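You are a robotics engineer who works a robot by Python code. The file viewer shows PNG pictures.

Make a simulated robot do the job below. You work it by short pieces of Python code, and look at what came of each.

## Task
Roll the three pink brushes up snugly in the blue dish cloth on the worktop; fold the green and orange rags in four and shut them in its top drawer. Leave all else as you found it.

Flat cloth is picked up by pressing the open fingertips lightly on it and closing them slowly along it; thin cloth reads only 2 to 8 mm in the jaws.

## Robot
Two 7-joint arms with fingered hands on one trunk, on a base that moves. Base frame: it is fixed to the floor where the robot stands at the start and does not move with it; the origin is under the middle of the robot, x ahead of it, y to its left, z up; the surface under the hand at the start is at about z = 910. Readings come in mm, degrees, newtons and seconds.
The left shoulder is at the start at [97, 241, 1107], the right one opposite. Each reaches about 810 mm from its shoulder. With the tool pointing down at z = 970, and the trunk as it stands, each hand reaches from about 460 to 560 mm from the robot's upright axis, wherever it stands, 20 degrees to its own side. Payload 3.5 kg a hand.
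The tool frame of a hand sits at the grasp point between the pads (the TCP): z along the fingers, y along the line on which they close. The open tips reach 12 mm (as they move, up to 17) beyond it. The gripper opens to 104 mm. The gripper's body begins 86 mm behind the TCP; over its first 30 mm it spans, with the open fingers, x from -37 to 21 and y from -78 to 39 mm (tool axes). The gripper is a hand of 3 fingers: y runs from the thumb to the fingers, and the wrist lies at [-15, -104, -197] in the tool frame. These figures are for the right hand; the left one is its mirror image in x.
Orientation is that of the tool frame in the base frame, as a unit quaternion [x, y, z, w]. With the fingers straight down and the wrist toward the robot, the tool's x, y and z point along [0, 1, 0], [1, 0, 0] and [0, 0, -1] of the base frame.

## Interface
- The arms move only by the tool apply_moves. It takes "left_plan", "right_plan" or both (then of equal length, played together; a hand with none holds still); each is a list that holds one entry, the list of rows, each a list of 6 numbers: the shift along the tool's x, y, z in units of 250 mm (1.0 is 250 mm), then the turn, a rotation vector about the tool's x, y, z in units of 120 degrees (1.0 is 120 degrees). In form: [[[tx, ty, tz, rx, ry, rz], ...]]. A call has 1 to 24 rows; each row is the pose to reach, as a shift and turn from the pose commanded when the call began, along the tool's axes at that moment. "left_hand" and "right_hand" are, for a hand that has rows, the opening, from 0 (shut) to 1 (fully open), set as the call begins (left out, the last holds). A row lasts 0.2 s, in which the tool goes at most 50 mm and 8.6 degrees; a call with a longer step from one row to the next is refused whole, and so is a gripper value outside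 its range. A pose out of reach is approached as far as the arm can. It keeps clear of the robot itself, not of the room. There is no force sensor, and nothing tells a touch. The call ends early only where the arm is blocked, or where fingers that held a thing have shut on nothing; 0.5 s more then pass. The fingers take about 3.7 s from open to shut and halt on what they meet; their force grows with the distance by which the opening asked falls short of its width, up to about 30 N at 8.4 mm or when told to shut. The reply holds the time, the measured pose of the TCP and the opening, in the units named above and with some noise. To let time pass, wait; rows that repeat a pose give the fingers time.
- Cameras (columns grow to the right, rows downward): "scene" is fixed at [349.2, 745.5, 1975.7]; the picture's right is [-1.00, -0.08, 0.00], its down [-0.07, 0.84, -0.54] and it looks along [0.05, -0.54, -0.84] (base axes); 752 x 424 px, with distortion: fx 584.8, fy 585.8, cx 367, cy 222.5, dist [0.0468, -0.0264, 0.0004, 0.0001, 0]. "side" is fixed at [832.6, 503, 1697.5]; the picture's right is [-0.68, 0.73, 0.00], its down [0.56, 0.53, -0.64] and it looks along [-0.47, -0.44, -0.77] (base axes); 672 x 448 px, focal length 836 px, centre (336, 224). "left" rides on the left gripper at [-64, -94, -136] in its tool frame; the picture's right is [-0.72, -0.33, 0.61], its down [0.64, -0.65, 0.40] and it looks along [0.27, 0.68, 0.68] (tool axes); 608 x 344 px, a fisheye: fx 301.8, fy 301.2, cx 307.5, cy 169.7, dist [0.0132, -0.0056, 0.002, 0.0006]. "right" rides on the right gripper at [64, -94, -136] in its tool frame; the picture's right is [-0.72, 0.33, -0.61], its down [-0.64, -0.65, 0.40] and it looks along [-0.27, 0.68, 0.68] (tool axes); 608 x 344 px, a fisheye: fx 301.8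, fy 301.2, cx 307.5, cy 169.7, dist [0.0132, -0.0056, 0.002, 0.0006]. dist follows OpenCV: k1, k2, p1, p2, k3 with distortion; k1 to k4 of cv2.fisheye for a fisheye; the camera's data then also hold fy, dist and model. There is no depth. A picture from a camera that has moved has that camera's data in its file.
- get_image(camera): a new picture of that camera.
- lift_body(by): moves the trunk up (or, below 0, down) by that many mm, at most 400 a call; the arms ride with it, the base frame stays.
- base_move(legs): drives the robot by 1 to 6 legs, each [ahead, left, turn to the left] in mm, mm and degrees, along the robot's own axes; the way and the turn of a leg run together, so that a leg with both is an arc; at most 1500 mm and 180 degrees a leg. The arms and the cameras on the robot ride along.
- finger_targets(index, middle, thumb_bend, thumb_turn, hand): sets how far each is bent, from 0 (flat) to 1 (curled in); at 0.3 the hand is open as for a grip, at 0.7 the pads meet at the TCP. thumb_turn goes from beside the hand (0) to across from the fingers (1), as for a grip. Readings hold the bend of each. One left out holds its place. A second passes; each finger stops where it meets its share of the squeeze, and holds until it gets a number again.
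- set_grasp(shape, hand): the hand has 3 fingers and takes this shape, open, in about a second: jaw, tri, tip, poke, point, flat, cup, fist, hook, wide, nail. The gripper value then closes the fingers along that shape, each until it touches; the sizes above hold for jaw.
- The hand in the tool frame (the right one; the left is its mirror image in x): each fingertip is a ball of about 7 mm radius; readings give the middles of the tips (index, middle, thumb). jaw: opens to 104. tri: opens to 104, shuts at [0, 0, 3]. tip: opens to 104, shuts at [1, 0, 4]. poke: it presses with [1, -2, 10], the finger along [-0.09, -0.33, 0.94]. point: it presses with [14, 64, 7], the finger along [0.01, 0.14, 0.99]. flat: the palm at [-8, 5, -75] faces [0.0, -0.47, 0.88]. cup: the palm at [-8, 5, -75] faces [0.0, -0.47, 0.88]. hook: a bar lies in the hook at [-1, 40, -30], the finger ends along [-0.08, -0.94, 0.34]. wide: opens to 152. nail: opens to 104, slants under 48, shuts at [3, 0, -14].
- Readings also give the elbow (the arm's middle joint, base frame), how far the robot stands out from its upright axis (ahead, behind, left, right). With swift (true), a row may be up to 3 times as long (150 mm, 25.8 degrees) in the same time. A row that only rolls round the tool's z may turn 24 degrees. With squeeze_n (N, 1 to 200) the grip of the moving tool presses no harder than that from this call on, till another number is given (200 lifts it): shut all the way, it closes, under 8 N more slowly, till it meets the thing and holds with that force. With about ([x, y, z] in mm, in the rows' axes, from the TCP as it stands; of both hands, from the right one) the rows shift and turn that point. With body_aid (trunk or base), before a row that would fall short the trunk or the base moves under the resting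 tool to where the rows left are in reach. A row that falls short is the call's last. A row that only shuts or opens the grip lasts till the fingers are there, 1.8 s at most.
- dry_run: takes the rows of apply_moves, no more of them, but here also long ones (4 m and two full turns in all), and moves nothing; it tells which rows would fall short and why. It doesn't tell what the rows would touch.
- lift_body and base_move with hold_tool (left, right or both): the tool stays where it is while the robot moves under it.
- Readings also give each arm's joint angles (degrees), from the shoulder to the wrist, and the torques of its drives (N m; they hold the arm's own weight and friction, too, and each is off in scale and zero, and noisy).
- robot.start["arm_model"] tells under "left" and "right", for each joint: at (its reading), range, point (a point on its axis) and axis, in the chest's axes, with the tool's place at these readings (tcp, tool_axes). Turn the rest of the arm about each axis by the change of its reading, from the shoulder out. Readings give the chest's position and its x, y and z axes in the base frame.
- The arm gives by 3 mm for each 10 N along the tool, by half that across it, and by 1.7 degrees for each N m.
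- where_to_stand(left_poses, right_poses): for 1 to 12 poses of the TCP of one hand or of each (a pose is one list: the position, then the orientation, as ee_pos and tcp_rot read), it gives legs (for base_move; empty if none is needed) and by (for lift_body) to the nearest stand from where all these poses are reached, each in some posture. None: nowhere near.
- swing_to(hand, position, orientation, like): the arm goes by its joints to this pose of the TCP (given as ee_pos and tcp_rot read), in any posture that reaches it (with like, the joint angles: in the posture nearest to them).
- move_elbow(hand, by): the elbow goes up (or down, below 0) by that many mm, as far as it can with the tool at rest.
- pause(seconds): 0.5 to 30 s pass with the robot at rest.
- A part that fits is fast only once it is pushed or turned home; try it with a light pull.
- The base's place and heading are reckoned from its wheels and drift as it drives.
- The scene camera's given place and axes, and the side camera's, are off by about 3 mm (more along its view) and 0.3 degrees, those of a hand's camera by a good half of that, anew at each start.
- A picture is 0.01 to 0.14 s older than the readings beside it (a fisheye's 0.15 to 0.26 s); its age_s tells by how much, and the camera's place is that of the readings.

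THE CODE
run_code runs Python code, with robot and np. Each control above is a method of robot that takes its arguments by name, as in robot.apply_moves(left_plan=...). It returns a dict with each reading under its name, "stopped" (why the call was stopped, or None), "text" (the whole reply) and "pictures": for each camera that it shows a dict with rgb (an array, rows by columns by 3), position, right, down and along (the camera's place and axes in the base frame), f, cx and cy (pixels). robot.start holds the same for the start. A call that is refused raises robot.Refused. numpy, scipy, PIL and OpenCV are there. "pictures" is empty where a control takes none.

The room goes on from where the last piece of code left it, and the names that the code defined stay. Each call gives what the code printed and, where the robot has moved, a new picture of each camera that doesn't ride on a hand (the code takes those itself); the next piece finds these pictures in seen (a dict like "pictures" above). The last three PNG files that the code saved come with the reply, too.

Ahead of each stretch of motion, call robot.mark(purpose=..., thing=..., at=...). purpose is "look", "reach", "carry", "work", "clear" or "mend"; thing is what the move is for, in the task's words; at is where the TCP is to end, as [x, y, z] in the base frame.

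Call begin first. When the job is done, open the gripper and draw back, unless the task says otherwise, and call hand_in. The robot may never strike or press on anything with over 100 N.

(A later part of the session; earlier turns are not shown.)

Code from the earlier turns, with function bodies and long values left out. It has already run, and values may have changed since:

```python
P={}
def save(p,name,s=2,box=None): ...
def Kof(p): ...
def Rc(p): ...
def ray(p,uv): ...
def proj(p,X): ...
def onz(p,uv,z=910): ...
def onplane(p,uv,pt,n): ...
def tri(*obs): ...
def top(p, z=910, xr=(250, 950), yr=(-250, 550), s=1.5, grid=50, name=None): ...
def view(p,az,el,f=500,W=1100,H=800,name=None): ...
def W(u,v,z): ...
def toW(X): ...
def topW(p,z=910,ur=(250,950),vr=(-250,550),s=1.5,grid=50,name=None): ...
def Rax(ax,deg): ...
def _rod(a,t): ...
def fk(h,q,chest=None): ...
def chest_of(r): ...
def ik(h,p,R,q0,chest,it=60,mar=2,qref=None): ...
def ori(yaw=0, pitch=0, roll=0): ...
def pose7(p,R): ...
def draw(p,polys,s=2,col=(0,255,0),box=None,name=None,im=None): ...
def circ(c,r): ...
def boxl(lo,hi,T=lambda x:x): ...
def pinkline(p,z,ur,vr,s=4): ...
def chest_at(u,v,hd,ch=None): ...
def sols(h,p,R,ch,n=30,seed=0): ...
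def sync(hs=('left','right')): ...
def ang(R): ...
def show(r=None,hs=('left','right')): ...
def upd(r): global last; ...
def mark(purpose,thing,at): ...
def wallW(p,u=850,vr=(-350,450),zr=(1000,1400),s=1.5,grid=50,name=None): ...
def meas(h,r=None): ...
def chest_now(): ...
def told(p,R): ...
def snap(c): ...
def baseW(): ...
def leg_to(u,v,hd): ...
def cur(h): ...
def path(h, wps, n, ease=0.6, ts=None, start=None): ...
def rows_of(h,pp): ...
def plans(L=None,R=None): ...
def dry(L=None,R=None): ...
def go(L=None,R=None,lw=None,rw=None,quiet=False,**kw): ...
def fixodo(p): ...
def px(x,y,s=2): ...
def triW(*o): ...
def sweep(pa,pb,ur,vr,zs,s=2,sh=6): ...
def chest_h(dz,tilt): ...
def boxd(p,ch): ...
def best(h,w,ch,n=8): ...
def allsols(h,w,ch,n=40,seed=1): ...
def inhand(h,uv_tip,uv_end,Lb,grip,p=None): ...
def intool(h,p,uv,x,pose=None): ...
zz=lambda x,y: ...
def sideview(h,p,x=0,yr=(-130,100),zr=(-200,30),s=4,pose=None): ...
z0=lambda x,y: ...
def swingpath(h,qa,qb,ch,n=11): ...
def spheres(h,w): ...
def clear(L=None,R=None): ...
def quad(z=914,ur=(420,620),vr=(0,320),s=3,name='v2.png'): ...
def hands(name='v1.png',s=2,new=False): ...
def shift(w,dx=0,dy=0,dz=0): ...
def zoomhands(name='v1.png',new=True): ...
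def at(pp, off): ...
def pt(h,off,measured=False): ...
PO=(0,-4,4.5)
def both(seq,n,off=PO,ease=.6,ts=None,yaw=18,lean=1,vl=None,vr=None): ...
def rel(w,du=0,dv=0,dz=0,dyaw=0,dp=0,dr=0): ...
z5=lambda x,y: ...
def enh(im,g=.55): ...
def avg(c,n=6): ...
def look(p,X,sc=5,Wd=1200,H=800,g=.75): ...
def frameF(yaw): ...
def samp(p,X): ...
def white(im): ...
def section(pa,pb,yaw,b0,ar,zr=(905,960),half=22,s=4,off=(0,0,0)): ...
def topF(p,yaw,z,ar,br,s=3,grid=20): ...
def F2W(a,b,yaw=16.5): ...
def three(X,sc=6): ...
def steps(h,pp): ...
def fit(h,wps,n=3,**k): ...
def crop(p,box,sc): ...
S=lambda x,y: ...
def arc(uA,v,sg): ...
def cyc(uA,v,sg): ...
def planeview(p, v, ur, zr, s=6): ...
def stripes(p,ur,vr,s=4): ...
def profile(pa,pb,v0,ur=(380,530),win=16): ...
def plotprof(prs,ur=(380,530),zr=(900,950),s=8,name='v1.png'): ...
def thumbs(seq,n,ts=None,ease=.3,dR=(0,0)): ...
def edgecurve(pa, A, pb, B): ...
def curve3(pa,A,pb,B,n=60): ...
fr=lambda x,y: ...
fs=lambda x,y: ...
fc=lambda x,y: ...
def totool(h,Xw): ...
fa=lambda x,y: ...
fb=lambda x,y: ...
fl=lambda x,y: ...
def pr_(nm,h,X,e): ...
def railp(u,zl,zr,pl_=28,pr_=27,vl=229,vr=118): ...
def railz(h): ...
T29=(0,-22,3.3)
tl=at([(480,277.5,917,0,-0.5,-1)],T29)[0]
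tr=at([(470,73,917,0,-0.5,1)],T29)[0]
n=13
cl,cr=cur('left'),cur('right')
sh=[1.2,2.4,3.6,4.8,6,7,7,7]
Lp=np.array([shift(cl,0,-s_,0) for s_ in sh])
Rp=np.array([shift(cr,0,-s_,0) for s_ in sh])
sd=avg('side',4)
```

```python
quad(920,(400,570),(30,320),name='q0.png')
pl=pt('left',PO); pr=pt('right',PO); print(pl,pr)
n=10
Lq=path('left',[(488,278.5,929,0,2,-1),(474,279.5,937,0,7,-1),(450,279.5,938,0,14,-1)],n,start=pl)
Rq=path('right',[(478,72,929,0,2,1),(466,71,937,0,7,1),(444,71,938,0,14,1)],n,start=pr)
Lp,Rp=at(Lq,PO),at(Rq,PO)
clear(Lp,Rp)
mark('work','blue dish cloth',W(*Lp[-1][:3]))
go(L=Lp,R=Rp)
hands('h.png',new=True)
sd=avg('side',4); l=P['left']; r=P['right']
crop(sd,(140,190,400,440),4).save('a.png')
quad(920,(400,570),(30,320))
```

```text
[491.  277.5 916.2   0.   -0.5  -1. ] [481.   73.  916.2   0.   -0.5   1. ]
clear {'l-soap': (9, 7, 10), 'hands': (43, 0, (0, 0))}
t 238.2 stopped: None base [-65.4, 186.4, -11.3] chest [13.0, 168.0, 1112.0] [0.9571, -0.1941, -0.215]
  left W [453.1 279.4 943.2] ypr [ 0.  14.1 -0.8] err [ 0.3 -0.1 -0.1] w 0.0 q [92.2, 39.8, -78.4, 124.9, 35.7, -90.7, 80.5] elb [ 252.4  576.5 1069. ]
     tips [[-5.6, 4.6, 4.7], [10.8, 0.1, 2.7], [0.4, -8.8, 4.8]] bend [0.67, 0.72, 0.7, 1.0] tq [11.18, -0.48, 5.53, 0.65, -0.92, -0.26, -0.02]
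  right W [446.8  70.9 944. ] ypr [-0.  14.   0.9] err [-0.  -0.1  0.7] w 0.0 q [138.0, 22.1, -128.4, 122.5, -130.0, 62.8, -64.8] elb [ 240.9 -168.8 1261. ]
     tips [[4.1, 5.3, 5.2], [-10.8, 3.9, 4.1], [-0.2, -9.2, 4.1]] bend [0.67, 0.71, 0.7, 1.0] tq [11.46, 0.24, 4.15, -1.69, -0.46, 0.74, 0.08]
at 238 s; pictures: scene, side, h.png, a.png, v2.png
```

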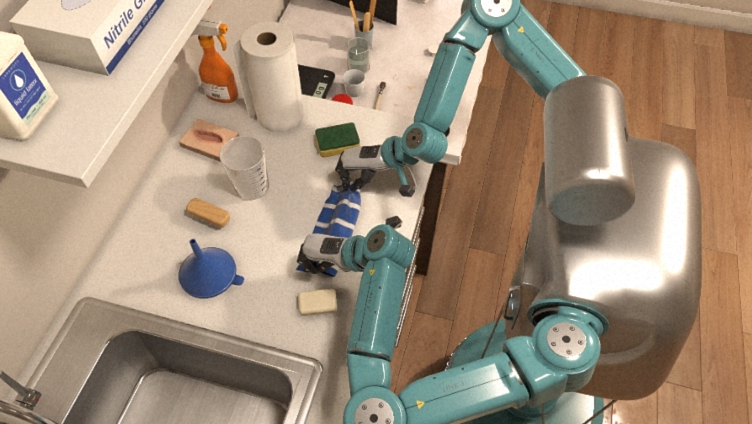

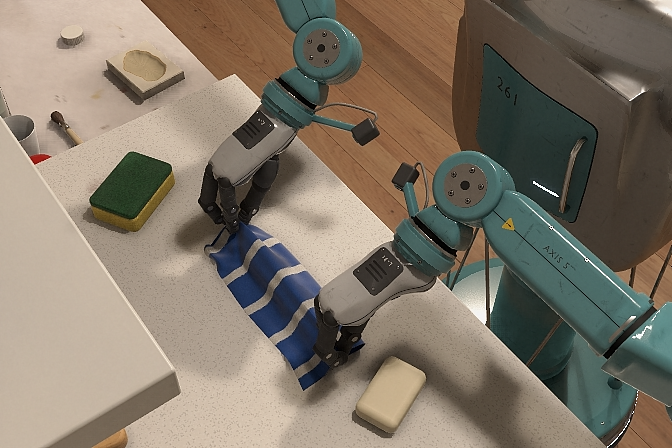

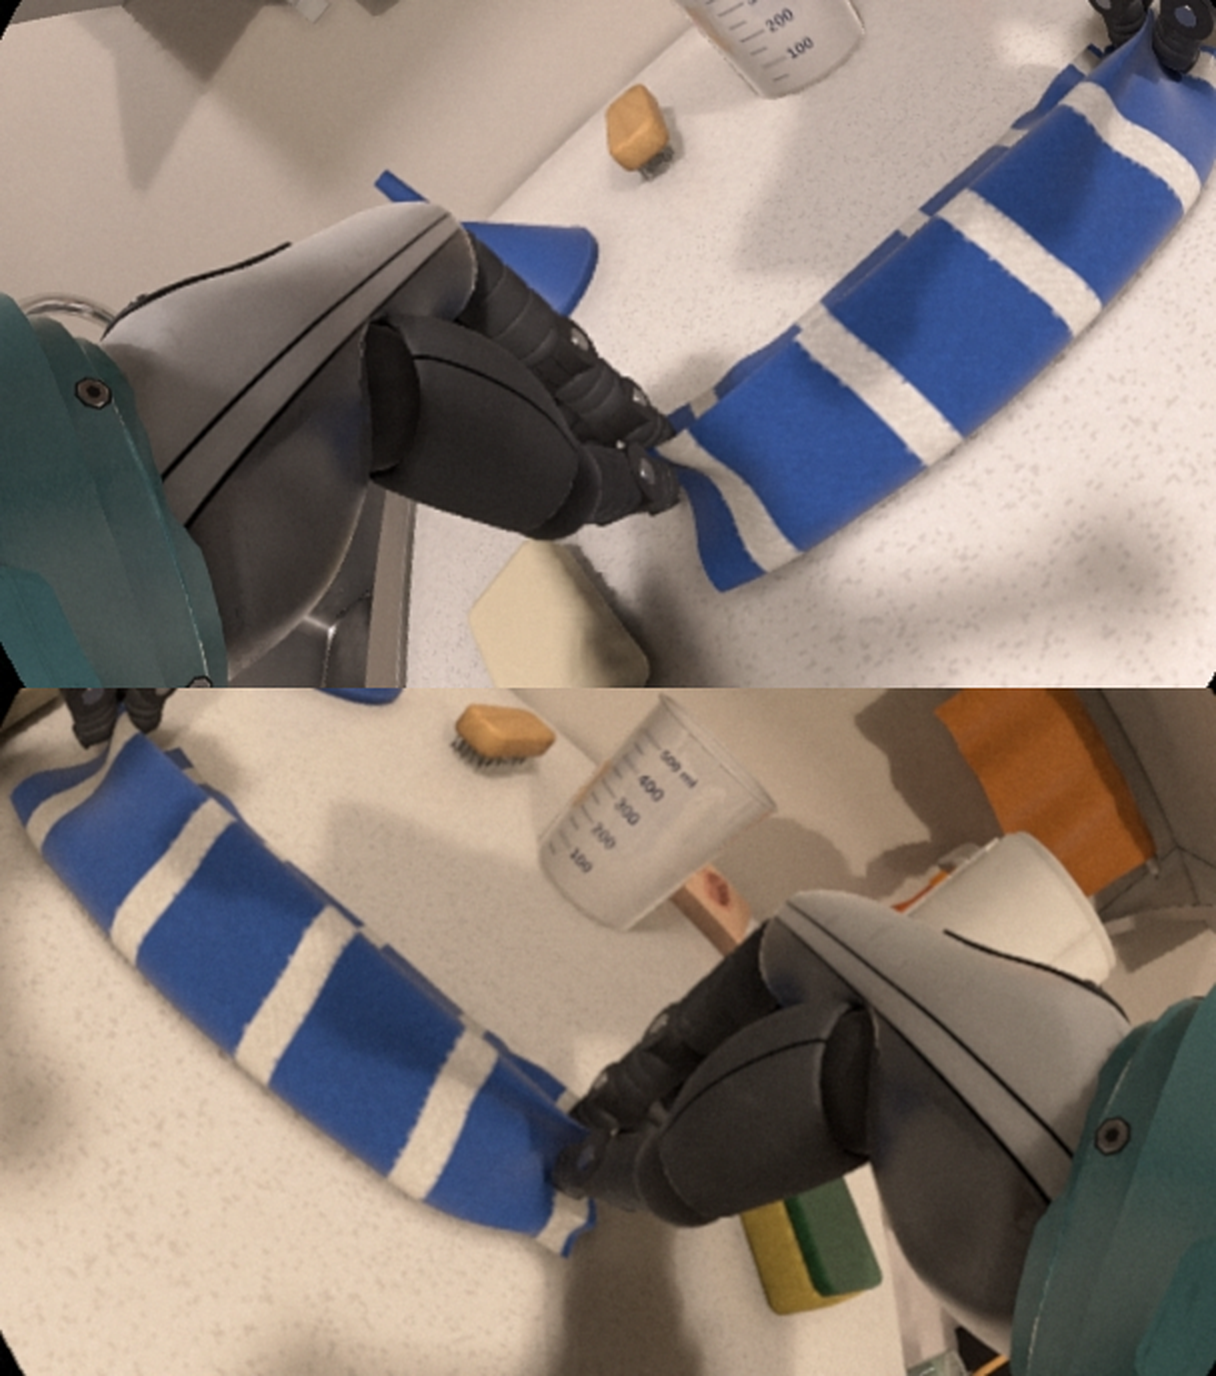

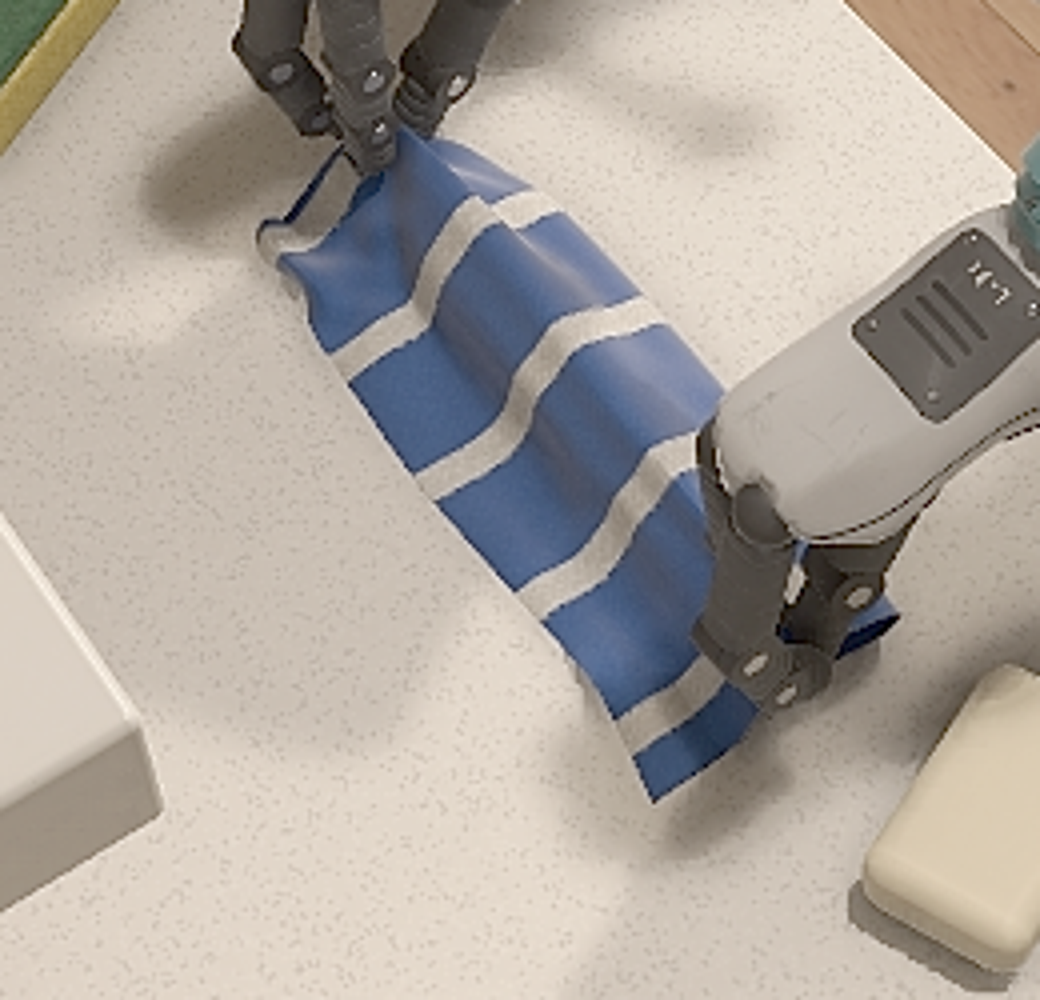

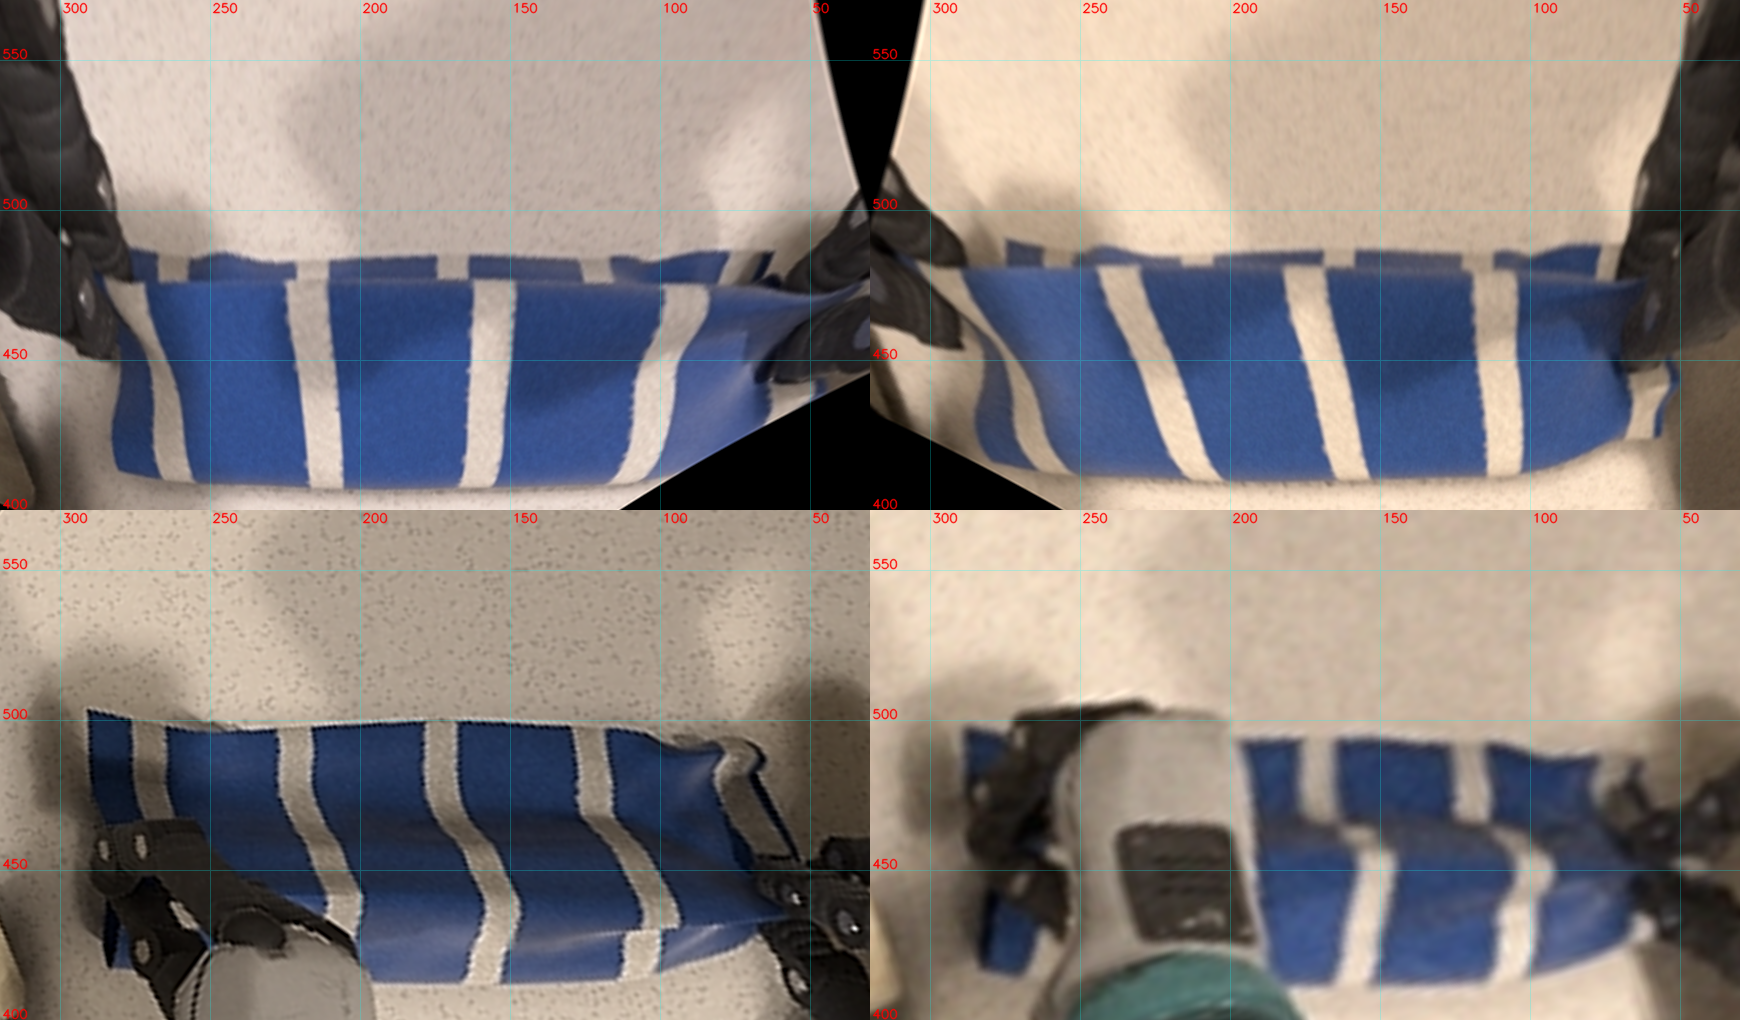

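```python
pl=pt('left',PO); pr=pt('right',PO)
n=8
Lq=path('left',[(450,279.5,964,0,20,-1)],n,start=pl)
Rq=path('right',[(446,71,964,0,20,1)],n,start=pr)
Lp,Rp=at(Lq,PO),at(Rq,PO)
mark('work','blue dish cloth',W(*Lp[-1][:3]))
go(L=Lp,R=Rp)
hands('h.png',new=True)
sd=avg('side',4); l=P['left']; r=P['right']
crop(sd,(140,170,400,420),4).save('a.png')
quad(920,(400,570),(30,320))
```

```text
t 240.4 stopped: None base [-65.4, 186.4, -11.3] chest [13.2, 168.1, 1111.7] [0.957, -0.1941, -0.2154]
  left W [452.9 279.7 969.1] ypr [ 0.1 20.  -1. ] err [ 0.7  0.1 -0.5] w 0.0 q [94.3, 40.5, -78.7, 128.5, 32.0, -92.2, 82.4] elb [ 251.9  579.5 1078. ]
     tips [[-5.6, 4.6, 4.7], [10.8, 0.1, 2.7], [0.4, -8.8, 4.8]] bend [0.67, 0.72, 0.7, 1.0] tq [11.13, -1.08, 5.81, 0.21, -0.88, -0.27, 0.01]
  right W [448.1  71.3 970.1] ypr [ 0.  20.1  1.2] err [-0.1  0.4  0.5] w 0.0 q [140.1, 22.8, -127.4, 125.8, -134.6, 67.1, -61.3] elb [ 234.4 -172.1 1269. ]
     tips [[4.1, 5.3, 5.2], [-10.8, 3.9, 4.1], [-0.2, -9.2, 4.1]] bend [0.67, 0.71, 0.7, 1.0] tq [11.65, 0.9, 4.33, -1.64, -0.47, 0.63, 0.04]
at 242 s; pictures: scene, side, h.png, a.png, v2.png
```

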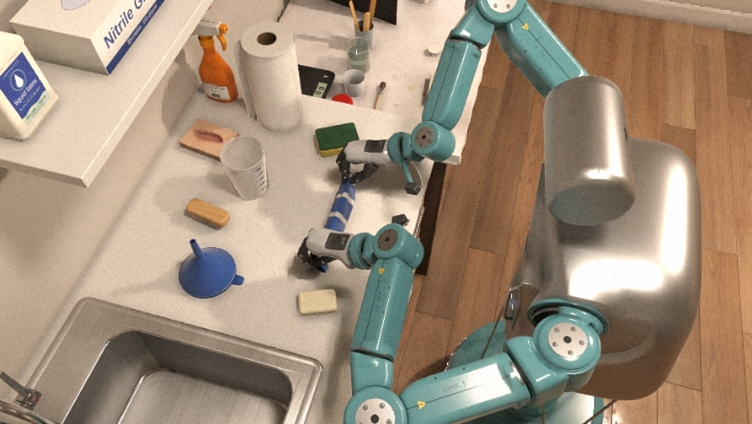

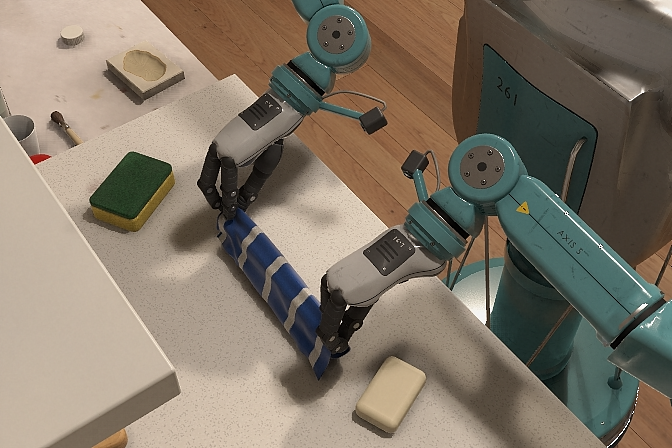

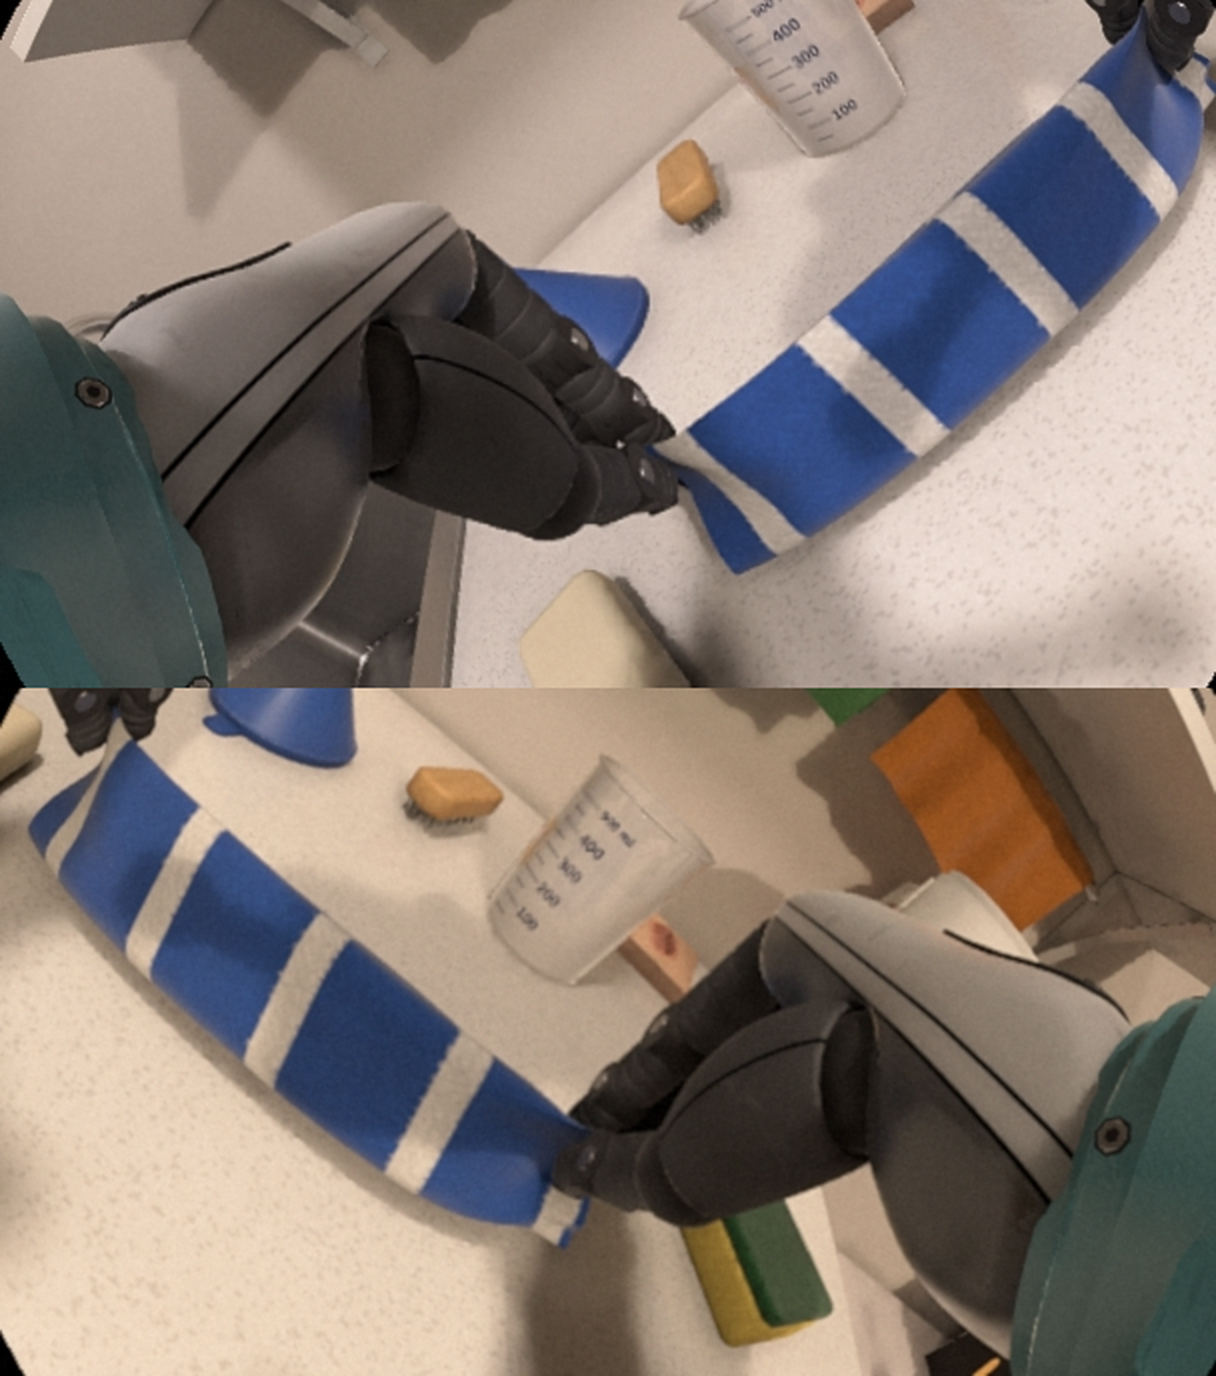

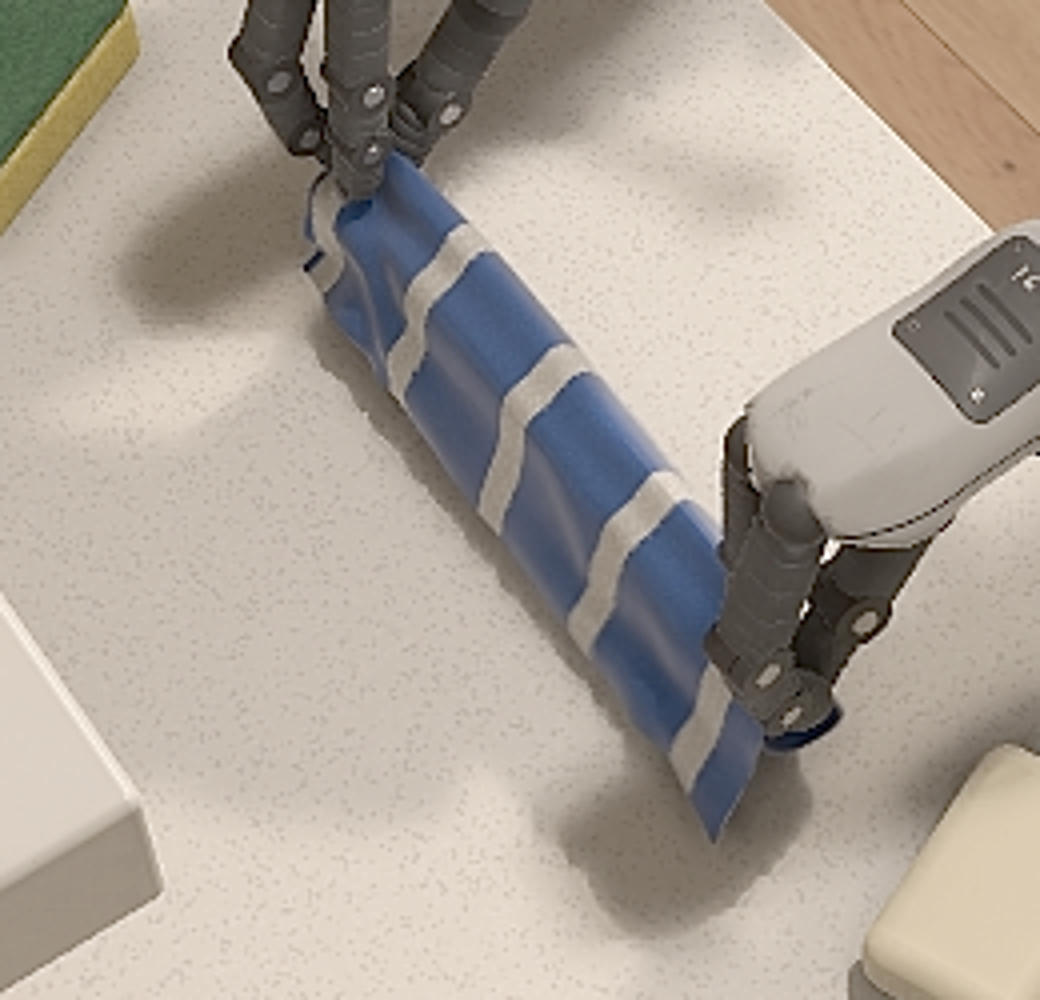

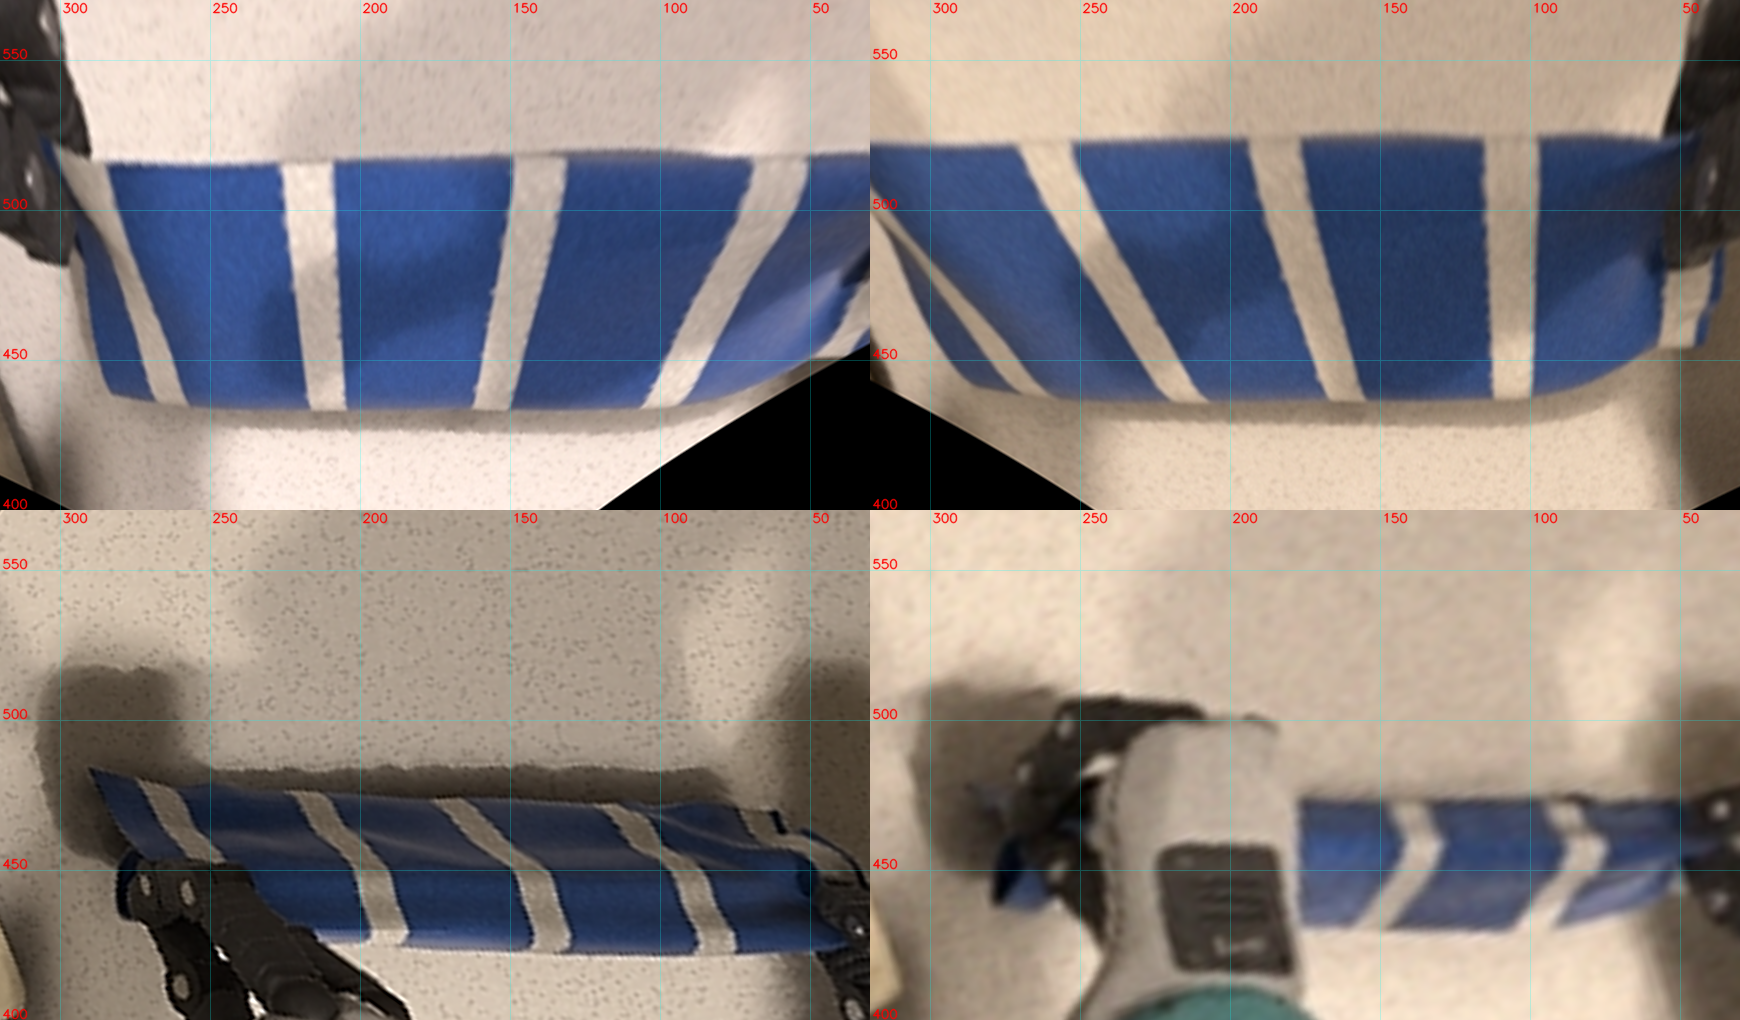

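```python
sc=avg('scene',4)
def stripepts(p,pts): return [px(x,y) for x,y in pts]
# middle stripe (v~160), left edge line as seen by both hand cameras
A=[(936,221),(965,250),(995,280),(1025,312),(1049,338)]
B=[(319,912-688),(296,948-688),(275,985-688),(257,1022-688),(246,1058-688)]
curve3(l,[px(*a) for a in A],r,[px(*b) for b in B])
A=[(798,347),(830,375),(865,405),(895,435),(916,456)]
B=[(196,811-688),(168,850-688),(146,890-688),(130,925-688),(126,950-688)]
curve3(l,[px(*a) for a in A],r,[px(*b) for b in B])
fa=lambda x,y:(140+x/4-0.5,170+y/4-0.5)
print('tail edge by stripe v (known v):')
for q,v0 in [((492,522),170),((580,640),219),((683,775),268),((395,388),119),((715,840),288)]:
    print(np.round(toW(onplane(sd,fa(*q),W(0,v0,0),W(0,1,0))),1))
print('rear side of middle stripe')
for q in [(580,358),(548,372),(520,405),(505,445),(497,490)]:
    print(np.round(toW(onplane(sd,fa(*q),W(0,165,0),W(0,1,0))),1))
crop(sc,(290,160,390,290),8).save('a.png')
crop(sd,(290,300,370,400),10).save('b.png')
```

```text
[467.8 110.2] [449.6 172.9 968.4] [0.1, 0.1] 3
[482.2 124.8] [443.6 171.5 958.8] [0.1, 0.1] 18
[497.2 139.8] [437.5 169.8 949. ] [0.1, 0.1] 33
[512.2 155.8] [432.6 167.2 936.2] [0.1, 0.1] 50
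[524.2 168.8] [428.7 165.4 927.9] [1.7, 1.7] 59
[398.8 173.2] [449.7 224.1 966.4] [0.1, 0.1] 2
[414.8 187.2] [441.5 222.1 958.3] [0.0, 0.0] 17
[432.2 202.2] [434.3 219.7 948.2] [0.1, 0.1] 34
[447.2 217.2] [429.5 218.1 936.4] [0.1, 0.1] 50
[457.8 227.8] [428.2 216.8 927.1] [1.3, 1.3] 59
tail edge by stripe v (known v):
[475.1 170.  918.4]
[478. 219. 922.]
[478.2 268.  918. ]
[474.6 119.  925.8]
[482.  288.  916.1]
rear side of middle stripe
[439.4 165.  961.6]
[449.9 165.  963.4]
[459.6 165.  956. ]
[465.6 165.  942.1]
[469.7 165.  923.8]
at 242 s; pictures: a.png, b.png
```

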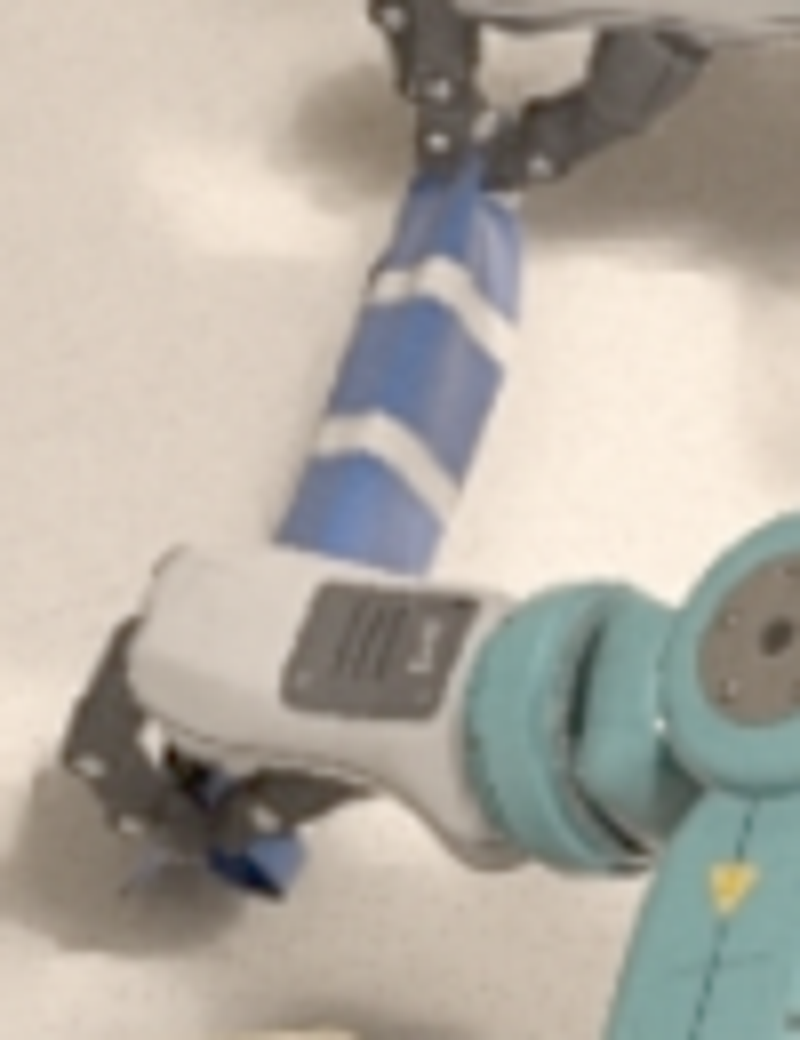

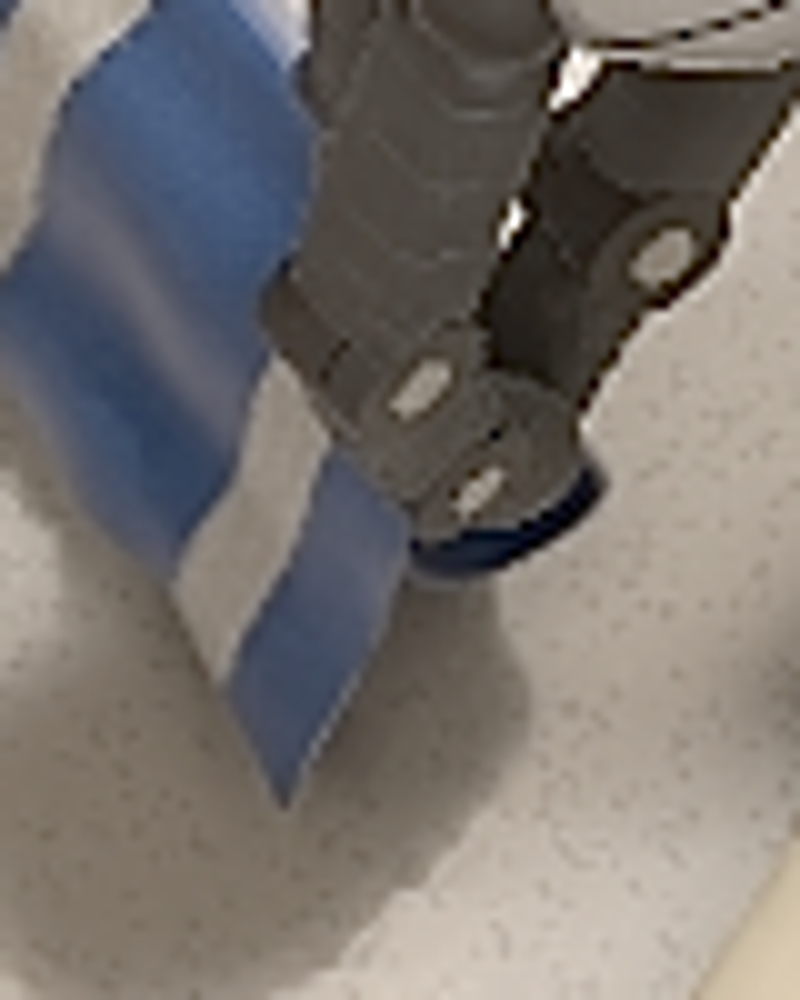

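```python
pl=pt('left',PO); pr=pt('right',PO)
n=12
Lq=path('left',[(490,279.5,970,0,21,-1),(545,279.5,970,0,23,-1),(577,279.5,965,0,25,-1)],n,start=pl,ease=1)
Rq=path('right',[(488,71,970,0,21,1),(544,71,970,0,23,1),(576,71,965,0,25,1)],n,start=pr,ease=1)
n2=12
Lq2=path('left',[(571,279.5,958,0,26,-1),(556,279.5,953,0,28,-1),(536,279.5,942,0,31,-1),(520,279,930,0,33,-1),(506,278.5,925,0,34,-1)],n2,start=Lq[-1])
Rq2=path('right',[(570,71,958,0,26,1),(555,71,953,0,28,1),(535,71,942,0,31,1),(519,71.5,930,0,33,1),(505,72,925,0,34,1)],n2,start=Rq[-1])
Lp,Rp=at(np.r_[Lq,Lq2],PO),at(np.r_[Rq,Rq2],PO)
print(steps('left',Lp),steps('right',Rp))
clear(Lp,Rp)
t=dry(Lp,Rp)
```

```text
(np.float64(16.52468353645624), np.float64(1.244804890434667)) (np.float64(16.91012814608254), np.float64(1.244804890434667))
clear {'l-soap': (6, 23, 7), 'l-top': (22, 23, 7), 'r-cup': (13, 11, 9), 'r-top': (22, 23, 7), 'hands': (43, 23, (0, 0))}
DRY: every row is in reach
left fingertips at the last pose, as now bent (base frame): [[560.0, 178.0, 930.0], [558.0, 196.0, 928.0], [549.0, 187.0, 923.0]]
right fingertips at the last pose, as now bent (base frame): [[522.0, -15.0, 930.0], [518.0, -30.0, 930.0], [509.0, -17.0, 923.0]]
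at 242 s; pictures: scene, side
```

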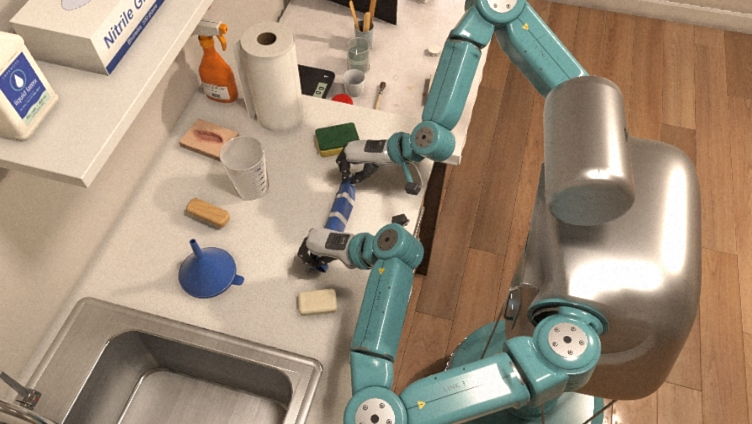

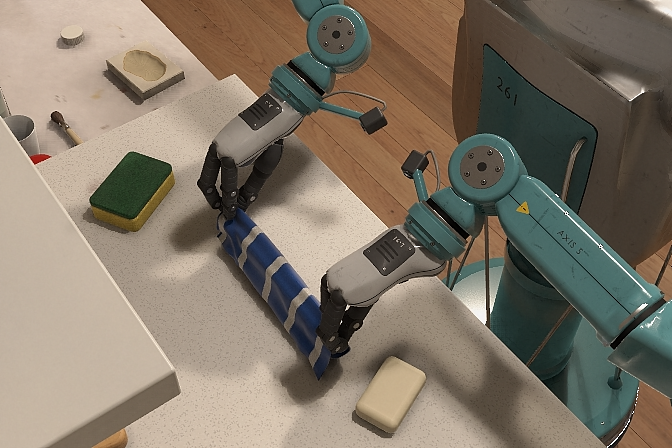

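```python
mark('work','blue dish cloth',W(*Lp[-1][:3]))
go(L=Lp,R=Rp)
hands('h.png',new=True)
sd=avg('side',4); l=P['left']; r=P['right']; sc=avg('scene',4)
crop(sd,(130,200,380,448),4).save('a.png')
quad(922,(460,630),(30,320))
```

```text
t 247.0 stopped: None base [-65.4, 186.4, -11.3] chest [12.4, 168.3, 1113.7] [0.9575, -0.1942, -0.2133]
  left W [507.2 278.5 930.8] ypr [-0.1 33.8 -1.1] err [ 0.4 -0.1 -0.2] w 0.0 q [84.2, 39.6, -84.4, 121.2, 4.7, -81.5, 85.7] elb [ 243.6  574.8 1034. ]
     tips [[-5.6, 4.6, 4.7], [11.4, 0.2, 2.7], [0.4, -8.8, 4.8]] bend [0.67, 0.72, 0.7, 1.0] tq [11.66, -0.18, 5.6, 1.19, -0.66, -0.46, -0.08]
  right W [505.5  72.6 930.9] ypr [ 0.2 33.7  0.9] err [-0.3  0.7 -0.1] w 0.0 q [123.7, 21.2, -129.0, 117.8, -160.8, 75.9, -55.6] elb [ 272.7 -164.8 1198. ]
     tips [[4.1, 5.3, 5.2], [-10.8, 3.9, 4.1], [-0.2, -9.2, 4.1]] bend [0.67, 0.71, 0.7, 1.0] tq [12.52, 1.95, 3.84, -0.34, 0.06, 0.65, -0.08]
at 247 s; pictures: scene, side, h.png, a.png, v2.png
```

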